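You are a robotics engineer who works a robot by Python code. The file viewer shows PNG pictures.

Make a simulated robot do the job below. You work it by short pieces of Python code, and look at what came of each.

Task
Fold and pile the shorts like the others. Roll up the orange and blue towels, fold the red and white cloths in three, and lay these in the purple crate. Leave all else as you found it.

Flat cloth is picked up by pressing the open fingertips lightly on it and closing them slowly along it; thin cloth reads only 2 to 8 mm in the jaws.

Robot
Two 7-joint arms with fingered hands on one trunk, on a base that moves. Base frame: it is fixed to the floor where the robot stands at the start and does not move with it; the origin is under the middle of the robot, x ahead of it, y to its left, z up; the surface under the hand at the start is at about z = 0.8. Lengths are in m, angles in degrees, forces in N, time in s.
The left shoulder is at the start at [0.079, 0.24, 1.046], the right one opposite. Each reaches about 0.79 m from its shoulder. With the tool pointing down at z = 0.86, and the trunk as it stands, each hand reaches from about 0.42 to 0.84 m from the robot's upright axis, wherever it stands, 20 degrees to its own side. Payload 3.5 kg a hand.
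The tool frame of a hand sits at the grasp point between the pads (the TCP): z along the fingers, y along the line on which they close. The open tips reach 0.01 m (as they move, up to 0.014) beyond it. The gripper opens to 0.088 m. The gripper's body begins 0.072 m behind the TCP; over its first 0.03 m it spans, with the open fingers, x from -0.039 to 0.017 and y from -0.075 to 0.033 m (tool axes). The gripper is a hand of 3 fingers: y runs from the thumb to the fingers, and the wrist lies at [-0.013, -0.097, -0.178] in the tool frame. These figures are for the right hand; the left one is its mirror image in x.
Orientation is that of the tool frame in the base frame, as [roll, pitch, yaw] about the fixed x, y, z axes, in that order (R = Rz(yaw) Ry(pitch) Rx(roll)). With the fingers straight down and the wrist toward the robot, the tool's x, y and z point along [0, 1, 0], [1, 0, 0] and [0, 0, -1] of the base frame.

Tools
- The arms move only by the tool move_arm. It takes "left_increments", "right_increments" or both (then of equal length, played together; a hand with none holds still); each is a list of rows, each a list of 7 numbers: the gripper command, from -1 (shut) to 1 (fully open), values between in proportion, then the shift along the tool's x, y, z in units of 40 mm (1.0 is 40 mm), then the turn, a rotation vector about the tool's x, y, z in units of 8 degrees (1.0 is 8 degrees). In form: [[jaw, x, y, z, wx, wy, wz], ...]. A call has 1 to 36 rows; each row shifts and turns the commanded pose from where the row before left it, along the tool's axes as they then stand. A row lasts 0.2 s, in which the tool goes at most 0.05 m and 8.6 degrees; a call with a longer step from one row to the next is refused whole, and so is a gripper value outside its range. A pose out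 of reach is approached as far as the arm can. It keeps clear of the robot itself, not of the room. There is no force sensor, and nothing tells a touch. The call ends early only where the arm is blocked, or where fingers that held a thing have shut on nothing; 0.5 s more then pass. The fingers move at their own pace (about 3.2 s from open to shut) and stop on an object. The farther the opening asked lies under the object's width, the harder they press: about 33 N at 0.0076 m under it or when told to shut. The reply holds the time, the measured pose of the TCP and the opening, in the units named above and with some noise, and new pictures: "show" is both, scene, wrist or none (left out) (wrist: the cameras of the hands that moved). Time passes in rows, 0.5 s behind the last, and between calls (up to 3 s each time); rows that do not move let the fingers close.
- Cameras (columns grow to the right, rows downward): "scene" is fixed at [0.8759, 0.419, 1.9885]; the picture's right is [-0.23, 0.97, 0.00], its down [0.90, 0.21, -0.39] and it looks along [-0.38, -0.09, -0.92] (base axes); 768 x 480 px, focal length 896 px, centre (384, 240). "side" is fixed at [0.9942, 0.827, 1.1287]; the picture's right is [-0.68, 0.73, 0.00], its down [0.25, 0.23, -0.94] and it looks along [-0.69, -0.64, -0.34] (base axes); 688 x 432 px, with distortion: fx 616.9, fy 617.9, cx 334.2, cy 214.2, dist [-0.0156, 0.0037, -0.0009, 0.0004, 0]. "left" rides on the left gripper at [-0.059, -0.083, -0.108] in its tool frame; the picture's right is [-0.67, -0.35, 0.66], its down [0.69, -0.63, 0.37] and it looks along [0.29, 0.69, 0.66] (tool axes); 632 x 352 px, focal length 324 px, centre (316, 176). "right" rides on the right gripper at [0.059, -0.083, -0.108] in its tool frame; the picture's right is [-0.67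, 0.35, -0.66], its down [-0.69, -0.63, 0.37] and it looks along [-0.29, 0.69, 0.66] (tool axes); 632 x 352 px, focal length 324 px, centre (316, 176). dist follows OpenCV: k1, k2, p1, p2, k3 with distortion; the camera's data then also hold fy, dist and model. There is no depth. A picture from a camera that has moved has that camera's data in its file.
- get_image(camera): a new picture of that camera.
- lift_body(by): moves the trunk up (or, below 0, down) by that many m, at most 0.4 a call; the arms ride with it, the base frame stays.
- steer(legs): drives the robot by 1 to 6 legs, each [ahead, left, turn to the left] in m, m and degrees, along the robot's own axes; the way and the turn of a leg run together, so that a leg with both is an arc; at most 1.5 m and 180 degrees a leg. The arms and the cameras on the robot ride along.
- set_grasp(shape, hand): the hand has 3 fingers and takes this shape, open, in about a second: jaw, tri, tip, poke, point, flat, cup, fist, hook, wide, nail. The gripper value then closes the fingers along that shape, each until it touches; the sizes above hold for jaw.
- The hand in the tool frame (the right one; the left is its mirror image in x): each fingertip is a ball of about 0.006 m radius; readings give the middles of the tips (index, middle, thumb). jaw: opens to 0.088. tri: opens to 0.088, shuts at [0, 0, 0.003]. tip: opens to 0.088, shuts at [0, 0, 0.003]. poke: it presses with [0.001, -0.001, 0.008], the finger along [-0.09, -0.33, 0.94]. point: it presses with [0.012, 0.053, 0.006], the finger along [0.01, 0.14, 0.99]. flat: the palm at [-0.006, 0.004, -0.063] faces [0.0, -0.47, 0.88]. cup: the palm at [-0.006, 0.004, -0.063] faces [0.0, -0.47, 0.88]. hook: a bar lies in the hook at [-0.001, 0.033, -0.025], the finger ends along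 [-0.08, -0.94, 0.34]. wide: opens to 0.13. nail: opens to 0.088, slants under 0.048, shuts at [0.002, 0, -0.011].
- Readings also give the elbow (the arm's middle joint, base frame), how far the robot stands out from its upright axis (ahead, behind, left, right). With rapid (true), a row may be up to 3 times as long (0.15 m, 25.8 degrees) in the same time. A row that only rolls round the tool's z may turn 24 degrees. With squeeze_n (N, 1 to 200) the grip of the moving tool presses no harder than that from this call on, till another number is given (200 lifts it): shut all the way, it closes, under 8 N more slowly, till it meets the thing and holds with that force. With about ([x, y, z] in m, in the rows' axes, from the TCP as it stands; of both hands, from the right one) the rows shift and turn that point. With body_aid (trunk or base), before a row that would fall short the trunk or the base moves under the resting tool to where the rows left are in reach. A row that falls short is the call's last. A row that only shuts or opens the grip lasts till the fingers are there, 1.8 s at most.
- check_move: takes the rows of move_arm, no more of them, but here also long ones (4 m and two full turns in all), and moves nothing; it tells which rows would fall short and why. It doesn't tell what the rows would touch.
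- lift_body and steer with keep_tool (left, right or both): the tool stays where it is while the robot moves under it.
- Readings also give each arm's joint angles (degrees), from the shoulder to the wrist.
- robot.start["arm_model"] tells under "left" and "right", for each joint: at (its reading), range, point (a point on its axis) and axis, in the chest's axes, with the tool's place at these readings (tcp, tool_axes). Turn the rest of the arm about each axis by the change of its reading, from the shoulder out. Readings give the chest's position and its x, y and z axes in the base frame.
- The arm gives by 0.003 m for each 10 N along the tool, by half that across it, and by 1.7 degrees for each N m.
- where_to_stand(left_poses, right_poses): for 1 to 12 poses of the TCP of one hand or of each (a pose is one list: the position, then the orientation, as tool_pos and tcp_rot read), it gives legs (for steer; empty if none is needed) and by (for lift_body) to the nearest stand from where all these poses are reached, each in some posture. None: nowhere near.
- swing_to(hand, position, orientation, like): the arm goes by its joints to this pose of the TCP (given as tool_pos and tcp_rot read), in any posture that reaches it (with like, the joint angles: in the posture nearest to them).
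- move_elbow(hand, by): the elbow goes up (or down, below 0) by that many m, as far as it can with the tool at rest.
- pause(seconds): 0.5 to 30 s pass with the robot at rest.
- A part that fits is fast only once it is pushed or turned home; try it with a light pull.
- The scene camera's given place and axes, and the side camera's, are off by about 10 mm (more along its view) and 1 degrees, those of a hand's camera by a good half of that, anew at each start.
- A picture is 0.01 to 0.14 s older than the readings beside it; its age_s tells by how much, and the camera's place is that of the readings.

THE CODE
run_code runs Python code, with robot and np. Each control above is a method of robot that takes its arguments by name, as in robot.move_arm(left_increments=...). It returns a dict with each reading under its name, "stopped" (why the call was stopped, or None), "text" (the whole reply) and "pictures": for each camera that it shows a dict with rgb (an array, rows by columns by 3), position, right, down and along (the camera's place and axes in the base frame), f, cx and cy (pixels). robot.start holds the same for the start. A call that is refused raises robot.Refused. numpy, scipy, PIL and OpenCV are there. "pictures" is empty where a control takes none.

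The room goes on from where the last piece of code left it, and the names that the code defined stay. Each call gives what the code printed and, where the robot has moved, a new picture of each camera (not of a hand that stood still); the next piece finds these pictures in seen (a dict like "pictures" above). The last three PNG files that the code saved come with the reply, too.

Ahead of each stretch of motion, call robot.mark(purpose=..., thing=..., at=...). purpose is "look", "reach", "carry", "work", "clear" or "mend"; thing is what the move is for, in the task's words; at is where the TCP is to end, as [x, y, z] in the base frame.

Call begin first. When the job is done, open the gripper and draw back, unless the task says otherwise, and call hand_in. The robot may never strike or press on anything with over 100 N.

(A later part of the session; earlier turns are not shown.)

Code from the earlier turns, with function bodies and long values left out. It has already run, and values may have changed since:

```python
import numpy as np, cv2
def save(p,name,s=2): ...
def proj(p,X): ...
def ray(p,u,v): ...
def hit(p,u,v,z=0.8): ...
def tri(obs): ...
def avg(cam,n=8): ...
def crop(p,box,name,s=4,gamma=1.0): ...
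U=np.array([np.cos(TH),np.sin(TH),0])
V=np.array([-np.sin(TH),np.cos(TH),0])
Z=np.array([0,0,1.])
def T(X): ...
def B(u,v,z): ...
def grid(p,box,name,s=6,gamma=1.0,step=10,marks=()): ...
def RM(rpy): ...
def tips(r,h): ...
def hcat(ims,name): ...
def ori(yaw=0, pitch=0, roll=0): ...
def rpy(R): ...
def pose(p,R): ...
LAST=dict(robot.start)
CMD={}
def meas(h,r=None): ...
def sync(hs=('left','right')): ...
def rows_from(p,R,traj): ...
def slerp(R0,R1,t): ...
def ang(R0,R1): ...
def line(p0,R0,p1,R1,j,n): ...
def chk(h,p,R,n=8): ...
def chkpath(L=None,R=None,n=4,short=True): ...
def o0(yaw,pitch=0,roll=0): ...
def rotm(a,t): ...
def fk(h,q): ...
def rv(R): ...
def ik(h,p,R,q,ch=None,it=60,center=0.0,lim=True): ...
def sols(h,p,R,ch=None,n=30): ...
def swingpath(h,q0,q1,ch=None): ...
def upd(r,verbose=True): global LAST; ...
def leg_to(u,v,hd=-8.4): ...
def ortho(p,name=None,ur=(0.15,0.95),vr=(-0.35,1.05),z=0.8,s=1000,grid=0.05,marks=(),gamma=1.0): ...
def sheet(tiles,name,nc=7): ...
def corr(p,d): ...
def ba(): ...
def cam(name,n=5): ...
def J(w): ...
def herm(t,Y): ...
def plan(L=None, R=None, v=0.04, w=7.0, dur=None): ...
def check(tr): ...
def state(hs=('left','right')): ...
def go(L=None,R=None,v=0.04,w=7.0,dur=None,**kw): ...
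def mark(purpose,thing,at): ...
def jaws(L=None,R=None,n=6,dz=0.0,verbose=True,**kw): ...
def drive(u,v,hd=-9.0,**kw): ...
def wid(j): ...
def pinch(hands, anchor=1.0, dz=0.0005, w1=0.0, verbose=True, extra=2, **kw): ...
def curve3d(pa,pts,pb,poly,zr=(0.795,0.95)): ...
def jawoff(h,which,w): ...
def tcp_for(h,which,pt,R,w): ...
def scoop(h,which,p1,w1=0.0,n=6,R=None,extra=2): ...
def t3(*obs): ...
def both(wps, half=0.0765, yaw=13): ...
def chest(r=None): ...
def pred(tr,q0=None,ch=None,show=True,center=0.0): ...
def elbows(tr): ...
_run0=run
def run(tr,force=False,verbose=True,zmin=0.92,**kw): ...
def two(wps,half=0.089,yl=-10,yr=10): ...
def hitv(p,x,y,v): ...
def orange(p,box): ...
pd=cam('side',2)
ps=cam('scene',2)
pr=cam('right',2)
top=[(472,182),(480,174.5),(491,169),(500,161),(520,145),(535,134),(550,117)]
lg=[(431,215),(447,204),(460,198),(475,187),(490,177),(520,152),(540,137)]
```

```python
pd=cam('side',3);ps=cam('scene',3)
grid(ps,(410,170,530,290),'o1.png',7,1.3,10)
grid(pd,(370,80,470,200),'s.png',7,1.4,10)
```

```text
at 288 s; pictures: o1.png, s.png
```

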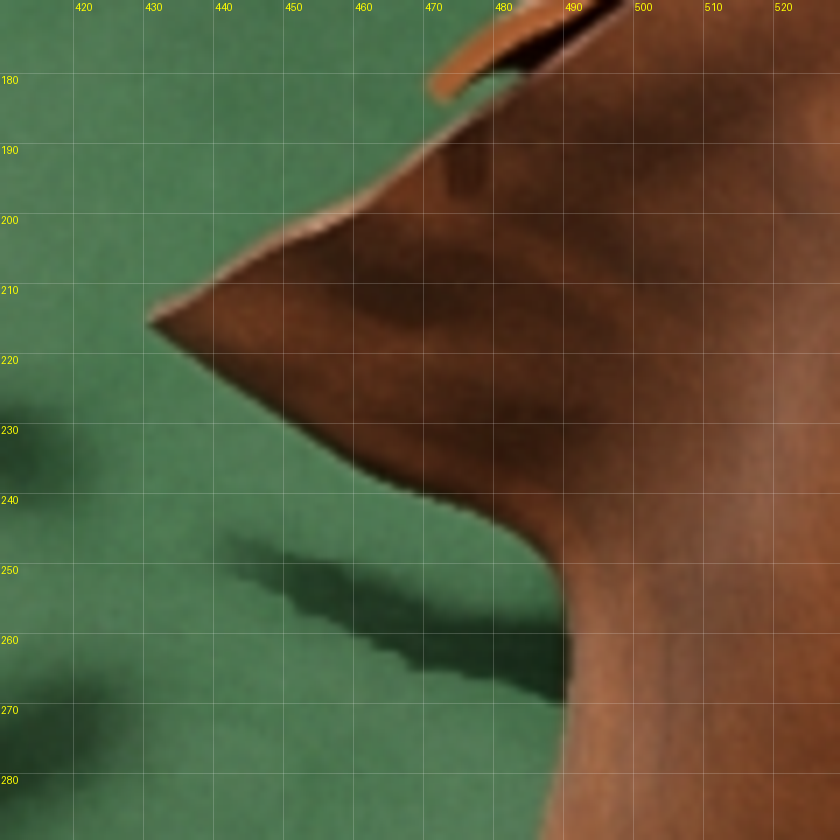

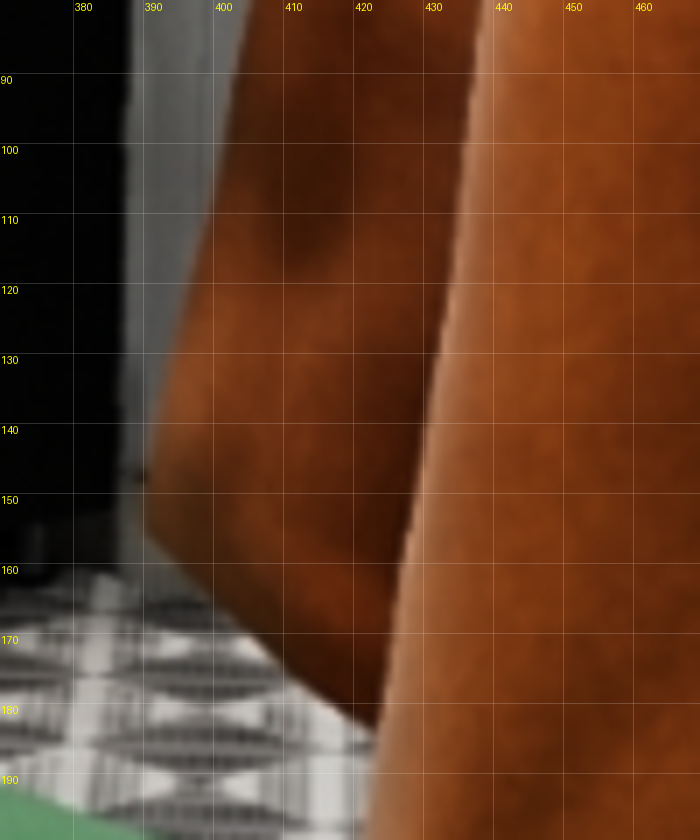

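```python
C=t3((ps,431,215),(pd,389.5,155))
E=curve3d(pd,[(392,137),(396,122),(400,107)],ps,lg,zr=(0.85,1.1))
S=curve3d(pd,[(400,165),(410,175),(422,183)],ps,[(431,216),(450,229),(462,237),(480,244)],zr=(0.85,1.1))
def unit(x): x=np.array(x,float);return x/np.linalg.norm(x)
e1=unit(E[1]-C);e2=unit(S[1]-C);n=unit(np.cross(e2,e1));print(e1,e2,n,e1@e2)
def frame(y,z):
    # table-frame y and z directions -> tool rotation in base
    z=unit(z);y=unit(np.array(y)-z*(np.array(y)@z));x=np.cross(y,z);M=np.stack([U,V,Z],1);return M@np.stack([x,y,z],1)
if n[0]<0:n=-n
Rg=frame(n,unit(e2+0.15*e1));P=C+0.018*e1+0.019*e2;print(P,ang(Rg,ori(0,0,70)))
zt=np.array([Rg[:,2]@U,Rg[:,2]@V,Rg[2,2]])
tr=plan(R=[(P-zt*0.06+[0,0,0.03],Rg,J(0.04)),(P-zt*0.03,Rg,J(0.04))],v=[0.035,0.015])
print(check(tr),len(tr['right']));o=pred(tr)
```

```text
[0.3397 0.419  0.9344] [[-0.7, 0.5], [0.9, -0.2]]
(392, 137) [0.3442 0.4258 0.959 ] 0.1
(396, 122) [0.3455 0.4336 0.979 ] 0.6
(400, 107) [0.3456 0.4398 0.998 ] 0.1
(400, 165) [0.3415 0.4384 0.9255] 0.2
(410, 175) [0.3437 0.4583 0.9175] 0.2
(422, 183) [0.3436 0.4784 0.912 ] 0.1
[0.12265803 0.30875986 0.94319794] [ 0.09309629  0.91467106 -0.39333183] [ 0.98710355 -0.13646033 -0.08369686] -0.07715705249600581
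[0.34367667 0.44193643 0.94390426] 10.822038506423574
every row is in reach 11
 pred right q [81, 68, -59, 140, 33, -55, 172] el end [ 0.19 -0.03  0.98] min z 0.98 v -0.06..-0.02 err 0.0003
at 288 s; pictures: scene, side
```

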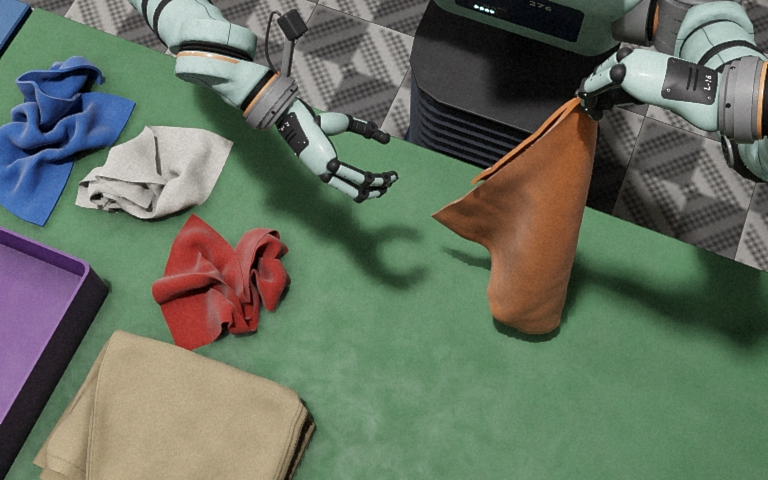

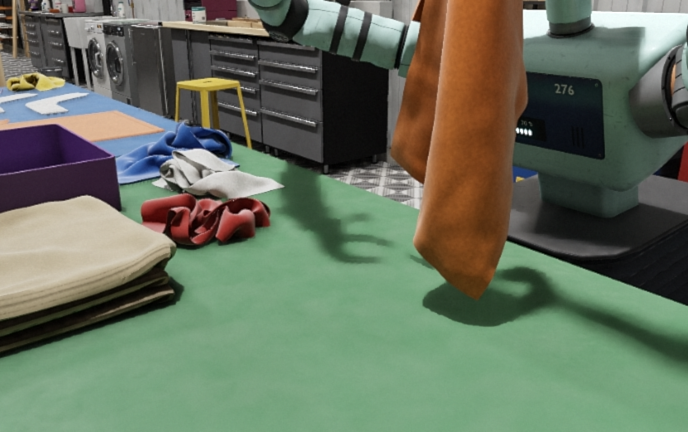

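```python
Rg=ori(8,0,58)
zt=np.array([Rg[:,2]@U,Rg[:,2]@V,Rg[2,2]])
tr=plan(R=[(P-zt*0.065+[0,0,0.025],Rg,J(0.04)),(P-zt*0.03,Rg,J(0.04)),(P-zt*0.002,Rg,J(0.04))],v=[0.035,0.018,0.01])
print(check(tr),len(tr['right']));o=pred(tr)
mark('reach','orange towel',tuple(P))
if run(tr):
    pr=cam('right',2);grid(pr,(160,100,460,352),'r.png',3.5,1.3,20)
```

```text
every row is in reach 12
 pred right q [100, 68, -72, 130, 56, -39, 136] el end [ 0.21 -0.01  1.05] min z 1.05 v -0.05..-0.01 err 0.0002
t 290.4 base [-0.1541  0.4193] -8.4 chest [-0.0793  0.4191  1.0086]
  right [0.3438 0.4426 0.9447] err mm [-0.1  2.3 -0.3] 0.2 deg w 0.039 tipz [0.9402 0.929  0.9377] q [99, 68, -70, 130, 58, -41, 135] el [ 0.21 -0.01  1.04]
at 290 s; pictures: scene, right, side, r.png
```

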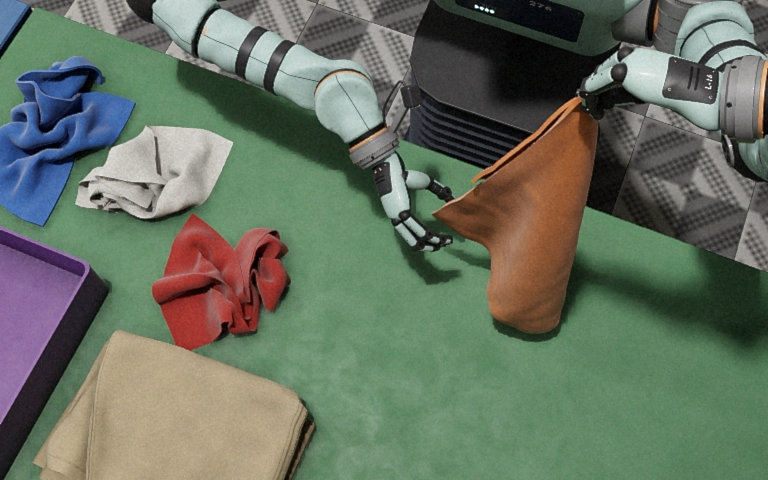

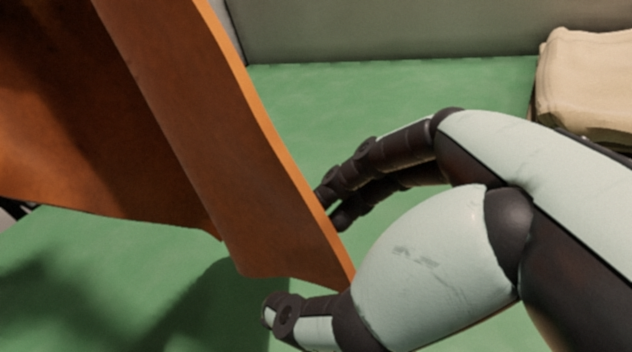

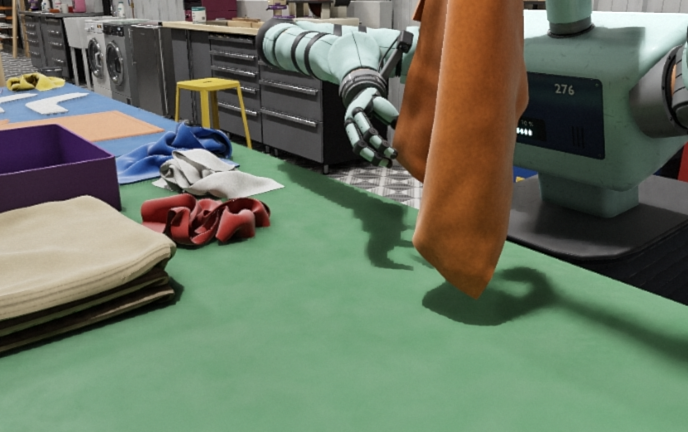

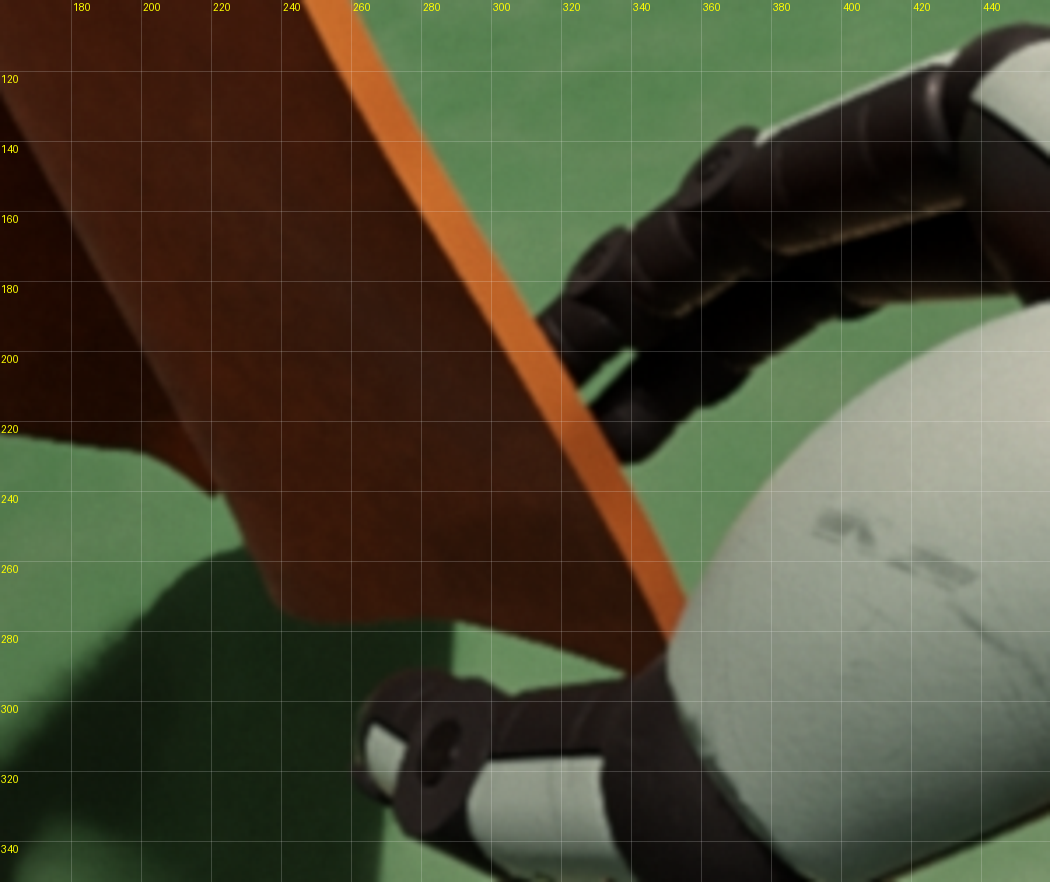

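```python
jaws(R=0,n=4)
pr=cam('right',2);crop(pr,(160,100,460,352),'r.png',3)
mark('carry','orange towel',(0.671,0.42,1.08))
drive(-0.07,0.51,-8.4)
pL=T(CMD['left'][0]);pR=T(CMD['right'][0]);print(pL,pR,np.linalg.norm(pL-pR))
tr=plan(L=[((0.395,0.56,1.27),ori(-80,28,-5),-1),((0.33,0.48,1.19),ori(-80,25,-5),-1),((0.283,0.43,1.085),ori(-80,20,-5),-1)],
        R=[((0.53,0.49,0.965),ori(30,5,30),-1),((0.635,0.445,1.02),ori(52,10,5),-1),((0.668,0.425,1.075),ori(68,10,-10),-1)],v=0.03)
D=[np.linalg.norm(a[0]-b[0]) for a,b in zip(tr['left'],tr['right'])];print(np.round(D,3))
print(check(tr),len(tr['right']));o=pred(tr)
```

```text
t 292.9 base [-0.1541  0.4193] -8.4 chest [-0.0793  0.4191  1.0086]
  right [0.3439 0.4425 0.9448] err mm [ 0.   2.2 -0.2] 0.2 deg w 0.0064 tipz [0.9418 0.9309 0.9413] q [99, 68, -70, 130, 58, -41, 135] el [ 0.21 -0.01  1.04]
t 294.9 base [-0.0652  0.5112] -8.5 chest [0.0058 0.5098 1.0086]
  left [0.4445 0.6423 1.3215] err mm [0. 0. 0.] 0.0 deg w 0.0 tipz [1.3145 1.3136 1.316 ] q [128, 49, -13, 50, 156, -130, 31] el [0.31 0.83 1.17]
  right [0.4286 0.5325 0.9452] err mm [0. 0. 0.] 0.0 deg w 0.0 tipz [0.9414 0.9306 0.9406] q [99, 68, -70, 130, 58, -41, 135] el [0.29 0.08 1.04]
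[0.4445 0.6423 1.3215] [0.4286 0.5325 0.9452] 0.3923143382544155
[0.389 0.381 0.37  0.358 0.349 0.342 0.337 0.335 0.339 0.347 0.352 0.356
 0.363 0.372 0.381 0.385]
every row is in reach 16
 pred left q [103, 33, -26, 122, 117, -95, 61] el end [0.37 0.78 1.03] min z 1.03 v 0.78..0.83 err 0.0005
 pred right q [124, 39, -65, 32, 140, -87, -22] el end [0.35 0.24 1.12] min z 1.05 v 0.08..0.24 err 0.0005
at 295 s; pictures: scene, right, left, side, r.png
```

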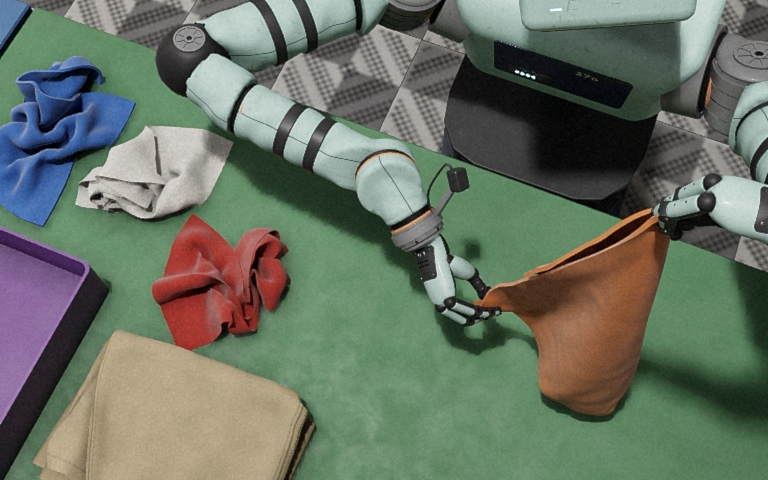

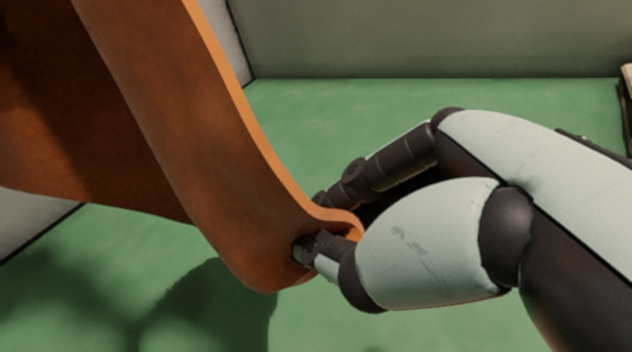

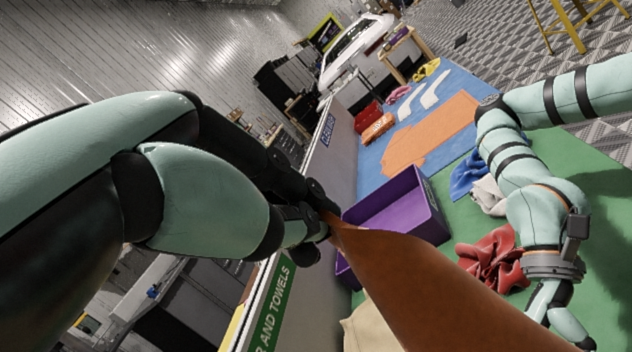

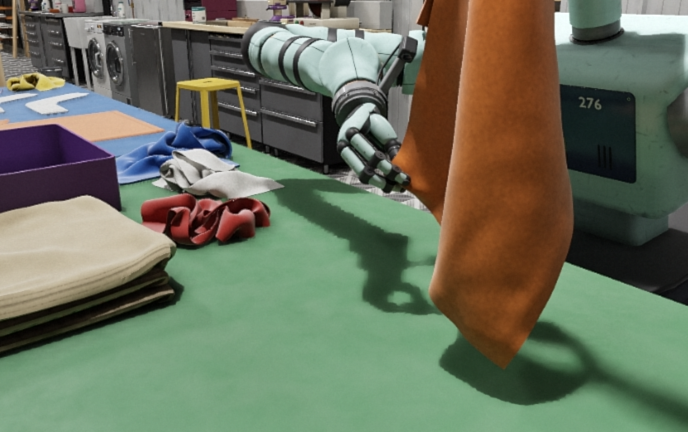

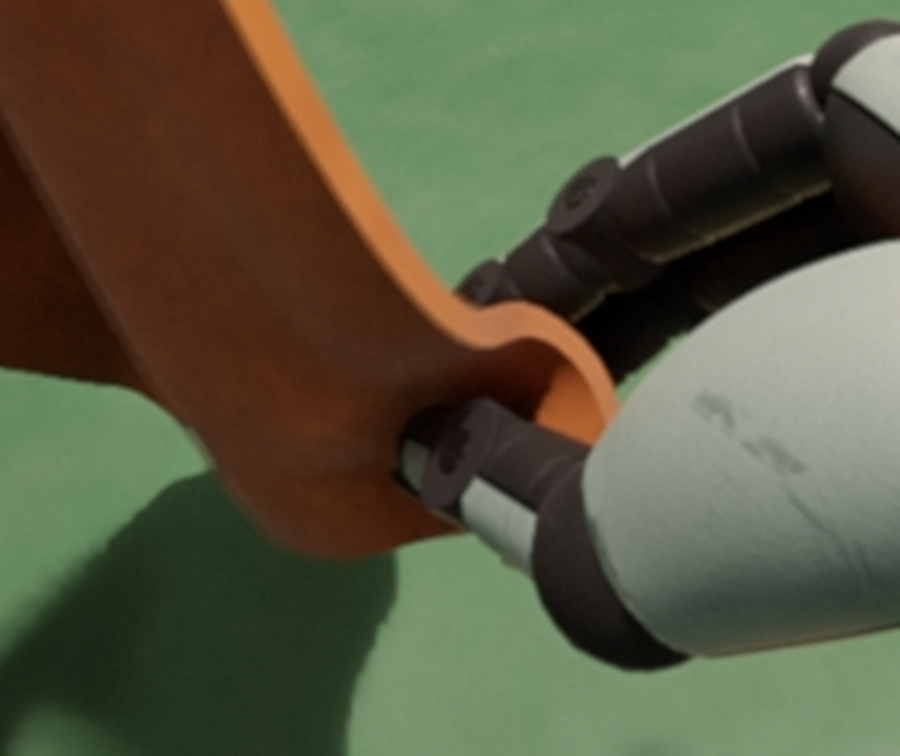

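```python
Lw=[((0.385,0.56,1.28),ori(-80,28,-5),-1),((0.32,0.48,1.20),ori(-80,25,-5),-1),((0.272,0.425,1.085),ori(-80,20,-5),-1)]
Rw=[((0.545,0.49,1.005),ori(30,8,28),-1),((0.635,0.445,1.06),ori(50,15,0),-1),((0.660,0.42,1.08),ori(60,15,-20),-1)]
L2=[((0.272,0.425,1.04),ori(-80,20,-5),-1),((0.272,0.50,0.96),ori(-80,20,-10),-1),((0.272,0.61,0.865),ori(-80,20,-18),-1),((0.272,0.675,0.825),ori(-80,20,-25),-1)]
R2=[((0.660,0.42,1.035),ori(60,15,-20),-1),((0.660,0.495,0.955),ori(60,12,-22),-1),((0.660,0.60,0.862),ori(60,8,-25),-1),((0.660,0.662,0.825),ori(60,5,-28),-1)]
tr=plan(L=Lw+L2,R=Rw+R2,v=0.03);print(check(tr),len(tr['right']));o=pred(tr)
tr=plan(L=Lw,R=Rw,v=0.028)
if run(tr):
    pd=cam('side',2);ps=cam('scene',2)
```

```text
every row is in reach 29
 pred left q [24, 52, 3, 130, 145, -99, 6] el end [0.12 0.98 0.81] min z 0.81 v 0.78..0.98 err 0.0005
 pred right q [113, 5, -85, 34, 85, -45, 9] el end [0.34 0.4  1.01] min z 1.01 v 0.08..0.40 err 0.0005
t 303.3 base [-0.0653  0.511 ] -8.5 chest [0.0062 0.5096 1.0087]
  left [0.2738 0.4256 1.0843] err mm [ 1.8  0.6 -0.7] 0.3 deg w 0.0 tipz [1.0759 1.0778 1.0783] q [105, 33, -27, 123, 116, -93, 63] el [0.36 0.78 1.04]
  right [0.6606 0.4195 1.0797] err mm [ 0.6 -0.5 -0.3] 0.3 deg w 0.0 tipz [1.0705 1.0768 1.0728] q [119, 54, -66, 66, 116, -66, -3] el [0.33 0.17 1.12]
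at 304 s; pictures: scene, right, left, side
```

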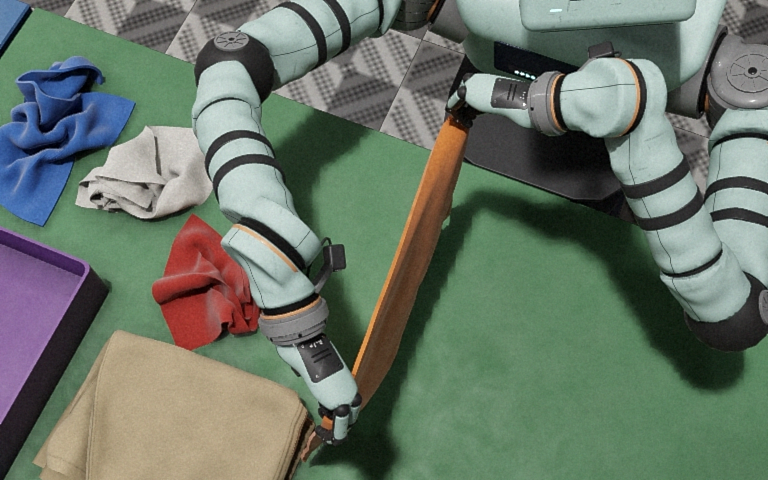

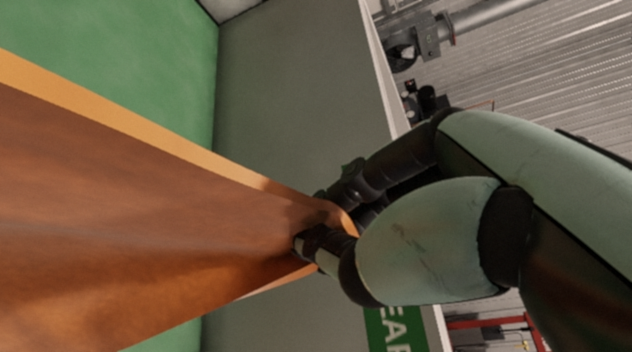

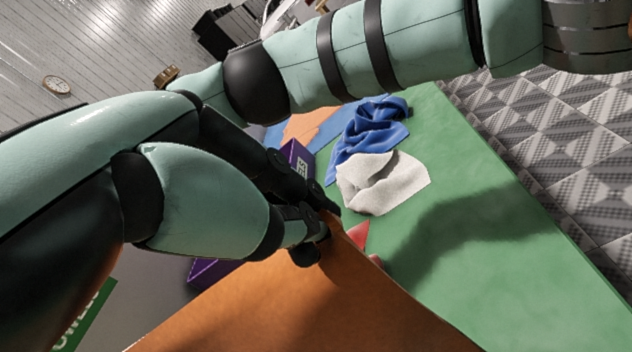

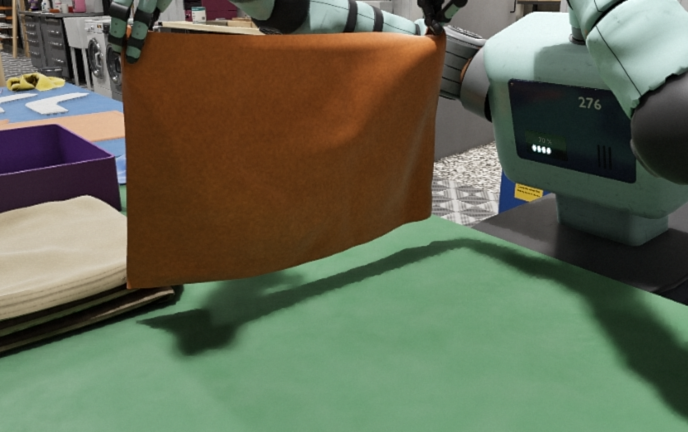

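```python
for px in [(128,288),(260,274),(431,217),(300,35)]: print(px,hitv(pd,*px,0.415).round(3))
def elbow_q(h,by):
    q=np.array(LAST[h+'_joint angles'],float);ch=chest();p,Q=CMD[h];q,e,el,m=ik(h,p,Q,q,ch);z0=el[2]
    for k in range(200):
        x,R_,pts,axs=fk(h,q);Jm=np.r_[np.cross(axs,x-pts).T,axs.T];n=np.linalg.svd(Jm)[2][-1]
        c=[ik(h,p,Q,q+s*n*1.5,ch) for s in (1,-1)];b=max(c,key=lambda t:np.sign(by)*t[2][2])
        if np.sign(by)*(b[2][2]-el[2])<1e-4 or b[3]<1:break
        q,e,el,m=b
        if abs(el[2]-z0)>=abs(by):break
    return q,T(el)
for by in (0.1,0.18):
    q,el=elbow_q('left',by);print(by,q.round(),el.round(2))
    for pit,ro,yw in ((20,-25,-80),(5,-15,-80),(5,-25,-70)):
        L2=[((0.272,0.425,1.04),ori(-80,20,-5),-1),((0.272,0.50,0.96),ori(-80,(40+pit)/3,-10),-1),((0.272,0.61,0.865),ori((yw-80)/2,(20+2*pit)/3,(ro-10)/2),-1),((0.272,0.675,0.825),ori(yw,pit,ro),-1)]
        pred(plan(L=L2),{'left':q})
```

```text
(128, 288) [0.687 0.415 0.858]
(260, 274) [0.537 0.415 0.828]
(431, 217) [0.254 0.415 0.83 ]
(300, 35) [0.472 0.415 1.086]
0.1 [122.  54. -51. 124. 118. -59.  48.] [0.32 0.85 1.13]
 pred left q [41, 92, -35, 131, 161, -57, -39] el end [0.14 1.04 1.  ] min z 1.00 v 0.85..1.04 err 0.0006
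 pred left q [62, 97, -49, 140, 137, -52, -17] el end [0.16 1.03 1.04] min z 1.03 v 0.85..1.03 err 0.0023
 pred left q [60, 98, -50, 138, 143, -50, -13] el end [0.15 1.03 1.04] min z 1.03 v 0.85..1.03 err 0.0006
0.18 [145.  63. -80. 125. 129. -35.  30.] [0.26 0.87 1.21]
 pred left q [64, 98, -62, 132, 164, -52, -51] el end [0.15 1.03 1.04] min z 1.04 v 0.87..1.03 err 0.0214
 pred left q [100, 100, -92, 141, 140, -44, -26] el end [0.16 1.02 1.08] min z 1.08 v 0.86..1.02 err 0.0097
 pred left q [98, 101, -93, 139, 147, -43, -24] el end [0.16 1.02 1.08] min z 1.08 v 0.86..1.02 err 0.0063
at 304 s; pictures: none, as the robot has not moved
```

```python
mark('work','orange towel',(0.272,0.678,0.822))
r=robot.move_elbow(hand='left',by=0.10);upd(r,False)
L2=[((0.272,0.43,1.05),ori(-80,20,-5),-1),((0.272,0.50,0.975),ori(-80,20,-10),-1),((0.271,0.61,0.875),ori(-80,18,-16),-1),((0.270,0.682,0.822),ori(-80,15,-20),-1)]
R2=[((0.660,0.425,1.032),ori(60,15,-20),-1),((0.660,0.495,0.96),ori(60,12,-22),-1),((0.660,0.60,0.868),ori(62,6,-25),-1),((0.660,0.664,0.822),ori(64,0,-28),-1)]
tr=plan(L=L2,R=R2,v=0.024);print(check(tr),len(tr['right']));o=pred(tr);print(elbows(tr)['left'].round(2).tolist())
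if run(tr):
    pd=cam('side',2);ps=cam('scene',2)
```

```text
every row is in reach 18
 pred left q [39, 96, -31, 135, 153, -54, -35] el end [0.13 1.04 1.02] min z 1.00 v 0.85..1.04 err 0.0012
 pred right q [114, -6, -76, 12, 96, -49, -16] el end [0.32 0.45 1.  ] min z 1.00 v 0.16..0.45 err 0.0012
[[0.33, 0.85, 1.13], [0.33, 0.85, 1.12], [0.33, 0.86, 1.11], [0.33, 0.87, 1.09], [0.32, 0.89, 1.07], [0.31, 0.92, 1.06], [0.3, 0.94, 1.04], [0.28, 0.95, 1.03], [0.26, 0.97, 1.02], [0.24, 0.99, 1.01], [0.22, 1.0, 1.01], [0.2, 1.01, 1.0], [0.19, 1.02, 1.0], [0.17, 1.03, 1.0], [0.16, 1.03, 1.01], [0.14, 1.04, 1.01], [0.14, 1.04, 1.02], [0.13, 1.04, 1.02]]
NOT RUN: elbow at panel [0.13 1.04 1.02]
at 305 s; pictures: scene, side
```

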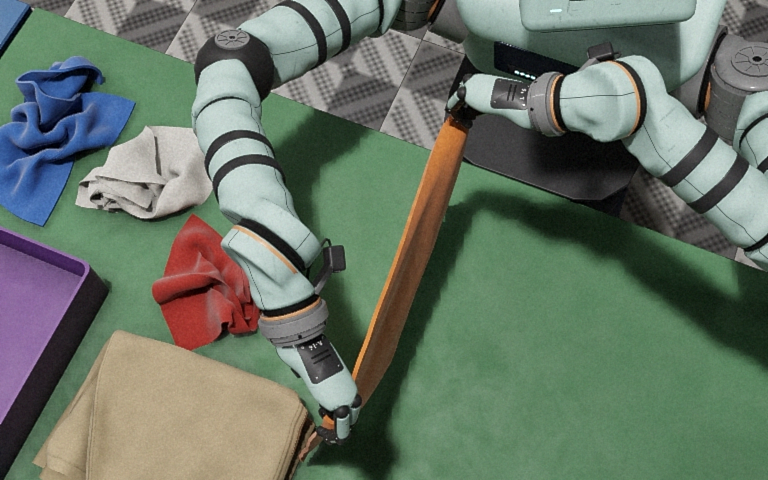

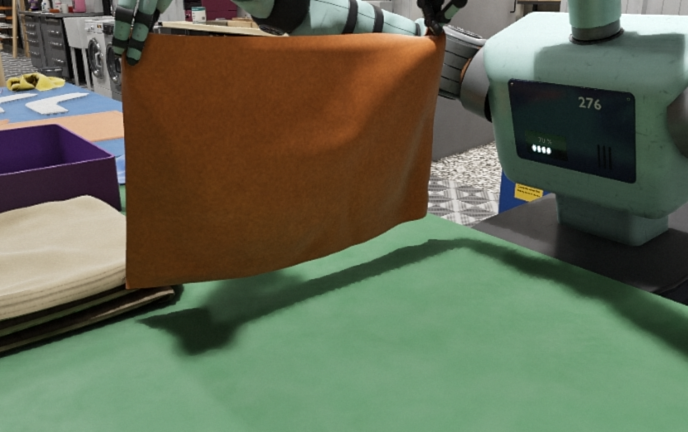

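```python
def run(tr,force=False,verbose=True,zmin=0.92,**kw):
    for h,E in elbows(tr).items():
        if E[:,2].min()<zmin and (E[:,0][E[:,2]<zmin]>0.10).any(): print('NOT RUN: low elbow',h,E[E[:,2].argmin()].round(2));return None
        if h=='left':
            d=np.hypot(np.maximum(0.35-E[:,0],0),np.maximum(1.012-E[:,1],0))
            if d.min()<0.08: print('NOT RUN: elbow at panel',E[d.argmin()].round(2));return None
    return _run0(tr,force,verbose,**kw)
R2=[((0.660,0.425,1.032),ori(60,15,-20),-1),((0.660,0.495,0.96),ori(60,14,-22),-1),((0.660,0.60,0.868),ori(60,11,-26),-1),((0.660,0.664,0.822),ori(60,8,-30),-1)]
tr=plan(L=L2,R=R2,v=0.024);o=pred(tr)
if run(tr):
    pd=cam('side',2);ps=cam('scene',2)
    ortho(ps,'o1.png',(0.2,0.70),(0.36,0.76),0.805,1800,grid=0.02)
```

```text
pred left q [39, 96, -31, 135, 153, -54, -35] el end [0.13 1.04 1.02] min z 1.00 v 0.85..1.04 err 0.0012
 pred right q [111, 7, -84, 40, 74, -43, 18] el end [0.35 0.38 1.  ] min z 1.00 v 0.16..0.38 err 0.0012
t 311.6 base [-0.0653  0.511 ] -8.5 chest [0.0053 0.5117 1.009 ]
  left [0.2715 0.6835 0.821 ] err mm [ 1.5  1.5 -1. ] 0.2 deg w 0.0 tipz [0.8135 0.8127 0.8145] q [39, 95, -31, 135, 152, -54, -33] el [0.13 1.04 1.02]
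  right [0.6605 0.666  0.8219] err mm [ 0.5  2.  -0.1] 0.4 deg w 0.0 tipz [0.8093 0.8208 0.8128] q [111, 8, -82, 42, 72, -44, 18] el [0.35 0.38 1.  ]
at 312 s; pictures: scene, right, left, side, o1.png
```

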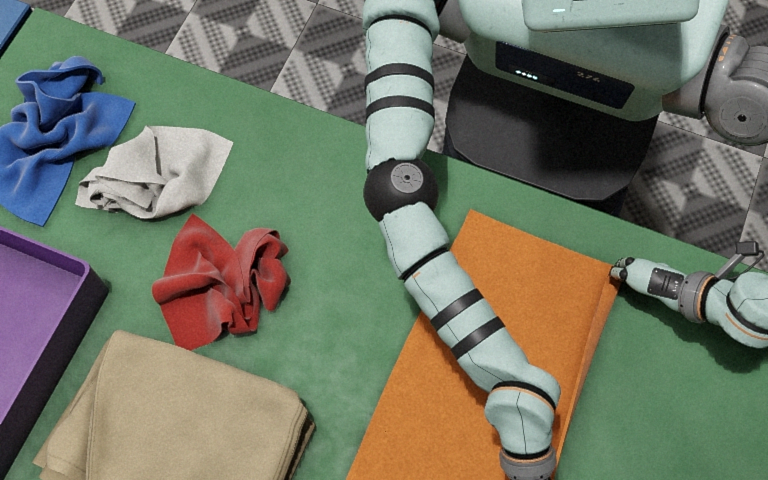

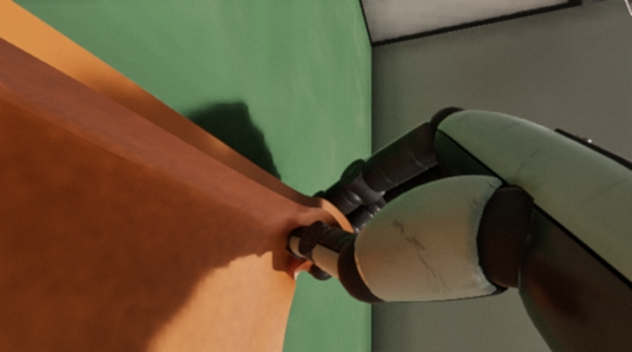

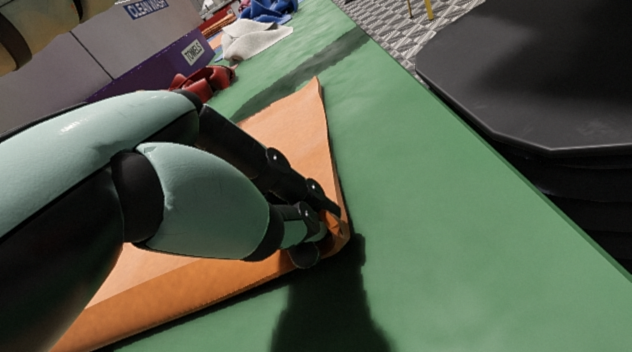

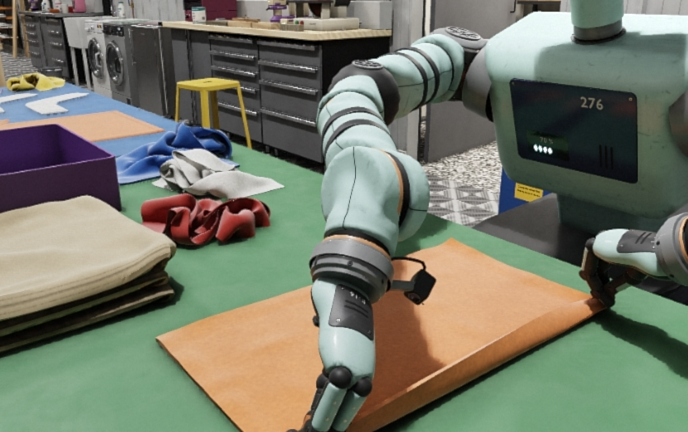

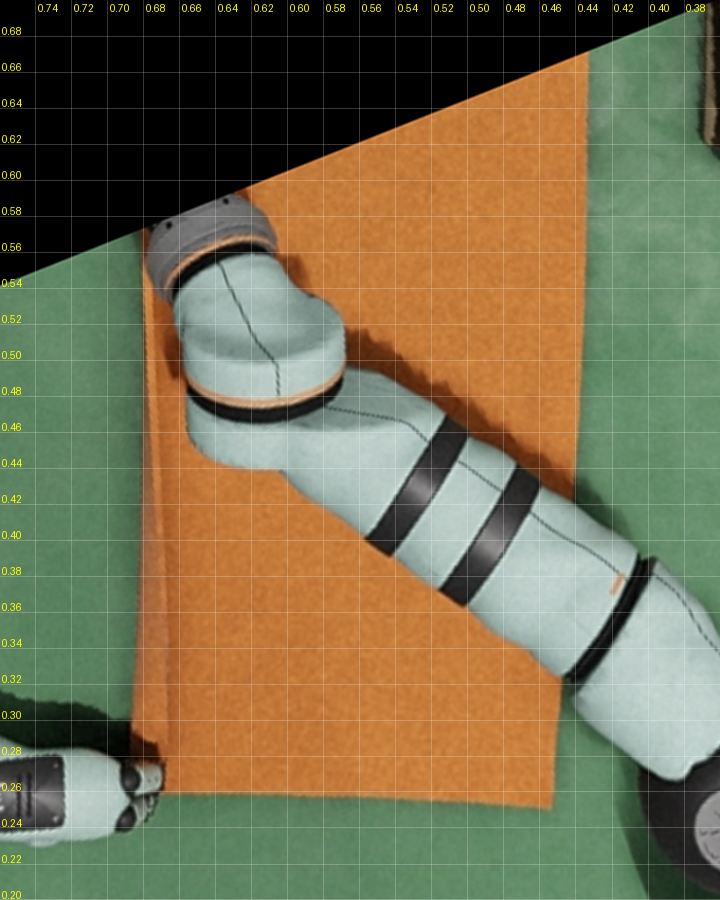

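```python
mark('clear','orange towel',(0.28,0.70,0.88))
tl=scoop('left','fingers',T(CMD['left'][0]+CMD['left'][1]@jawoff('left','fingers',0))+[0,0.012,0.002],0.025,n=5,extra=0)
trr=scoop('right','thumb',T(CMD['right'][0]+CMD['right'][1]@jawoff('right','thumb',0))+[0,0.012,0.0],0.025,n=5,extra=0)
run({'left':tl,'right':trr},force=True,verbose=False)
tr=plan(L=[((0.27,0.715,0.87),ori(-75,10,-18),J(0.035)),((0.35,0.68,0.92),ori(-35,0,-5),J(0.04))],
        R=[((0.655,0.69,0.875),ori(58,10,-28),J(0.035)),((0.42,0.49,0.92),ori(20,0,0),J(0.04))],v=0.04)
print(check(tr),len(tr['right']));o=pred(tr)
if run(tr):
    pd=cam('side',3);ps=cam('scene',3)
    ortho(ps,'o1.png',(0.2,0.70),(0.36,0.76),0.805,1800,grid=0.02)
```

```text
every row is in reach 12
 pred left q [70, 90, -26, 143, 113, -80, 66] el end [0.18 1.02 1.04] min z 1.04 v 1.02..1.04 err 0.0239
 pred right q [123, 56, -81, 125, 98, -87, 107] el end [0.32 0.16 1.13] min z 1.01 v 0.16..0.42 err 0.0023
t 317.7 base [-0.0653  0.511 ] -8.5 chest [0.005  0.5106 1.0085]
  left [0.3505 0.6802 0.9194] err mm [ 0.5  0.2 -0.6] 0.3 deg w 0.0403 tipz [0.9117 0.909  0.9122] q [-3, 124, 38, 138, 114, -46, 50] el [0.12 0.99 1.16]
  right [0.4198 0.489  0.9201] err mm [-0.2 -1.   0.1] 0.2 deg w 0.0384 tipz [0.9112 0.911  0.9118] q [126, 57, -84, 125, 98, -85, 107] el [0.31 0.16 1.14]
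at 318 s; pictures: scene, right, left, side, o1.png
```

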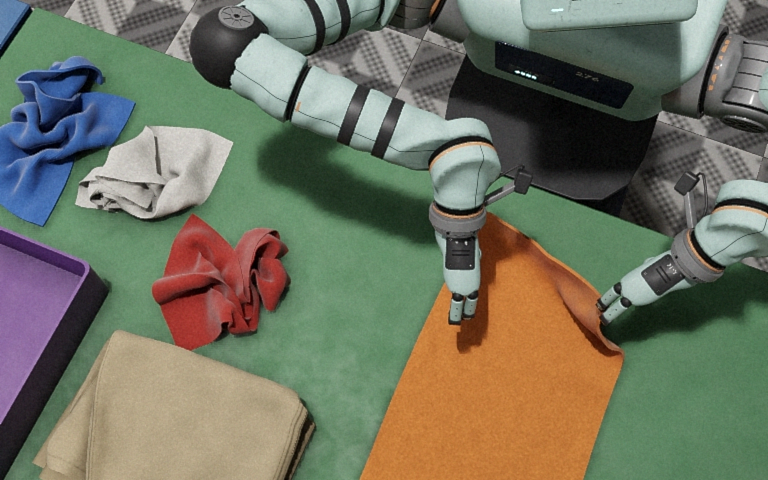

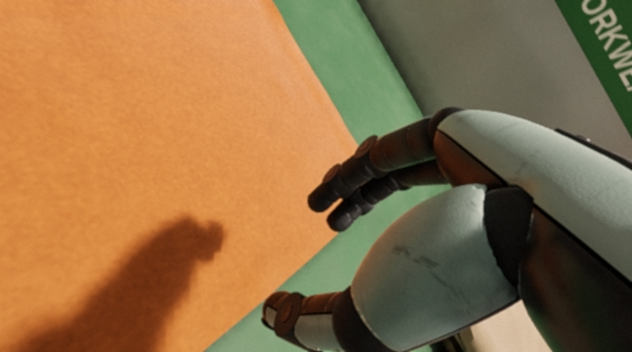

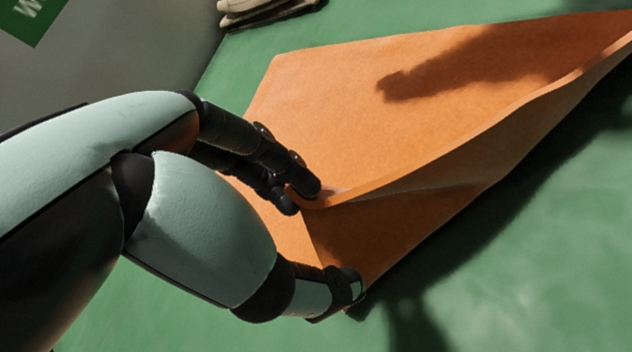

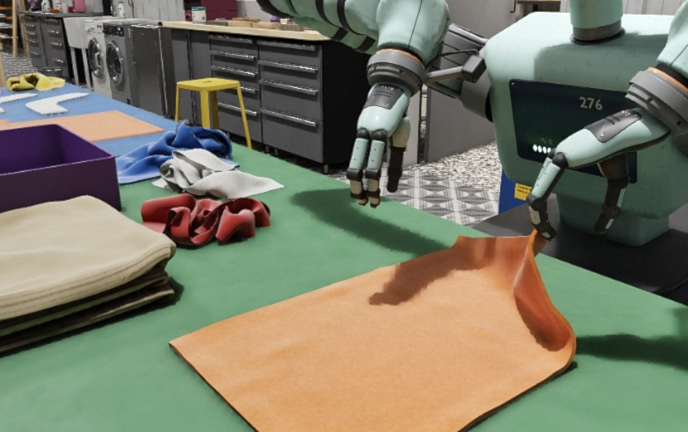

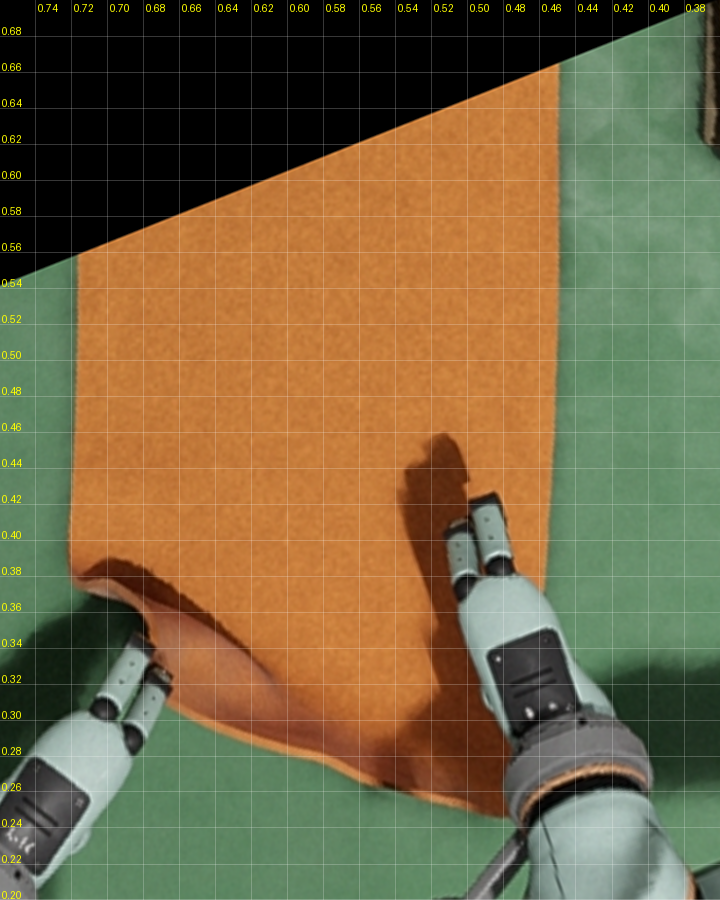

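```python
mark('reach','orange towel',(0.27,0.51,0.83))
drive(-0.20,0.56,-8.4,keep_tool='both')
pd=cam('side',4);ps=cam('scene',4);pl=cam('left',4)
grid(pd,(420,200,620,400),'s.png',5,1.2,10)
grid(ps,(440,180,660,380),'o1.png',5,1.2,10)
grid(pl,(240,0,632,330),'l.png',3.2,1.2,20)
```

```text
t 321.8 base [-0.2032  0.558 ] -8.5 chest [-0.1301  0.5588  1.0082]
  left [0.3494 0.6798 0.9197] err mm [0. 0. 0.] 0.0 deg w 0.0406 tipz [0.9119 0.9091 0.9127] q [-34, 146, 60, 106, 123, -41, 35] el [0.09 0.96 1.17]
  right [0.419  0.4882 0.9198] err mm [0. 0. 0.] 0.0 deg w 0.0384 tipz [0.9109 0.9107 0.9115] q [117, 58, -81, 100, 98, -75, 74] el [0.19 0.19 1.1 ]
at 322 s; pictures: scene, side, s.png, o1.png, l.png
```

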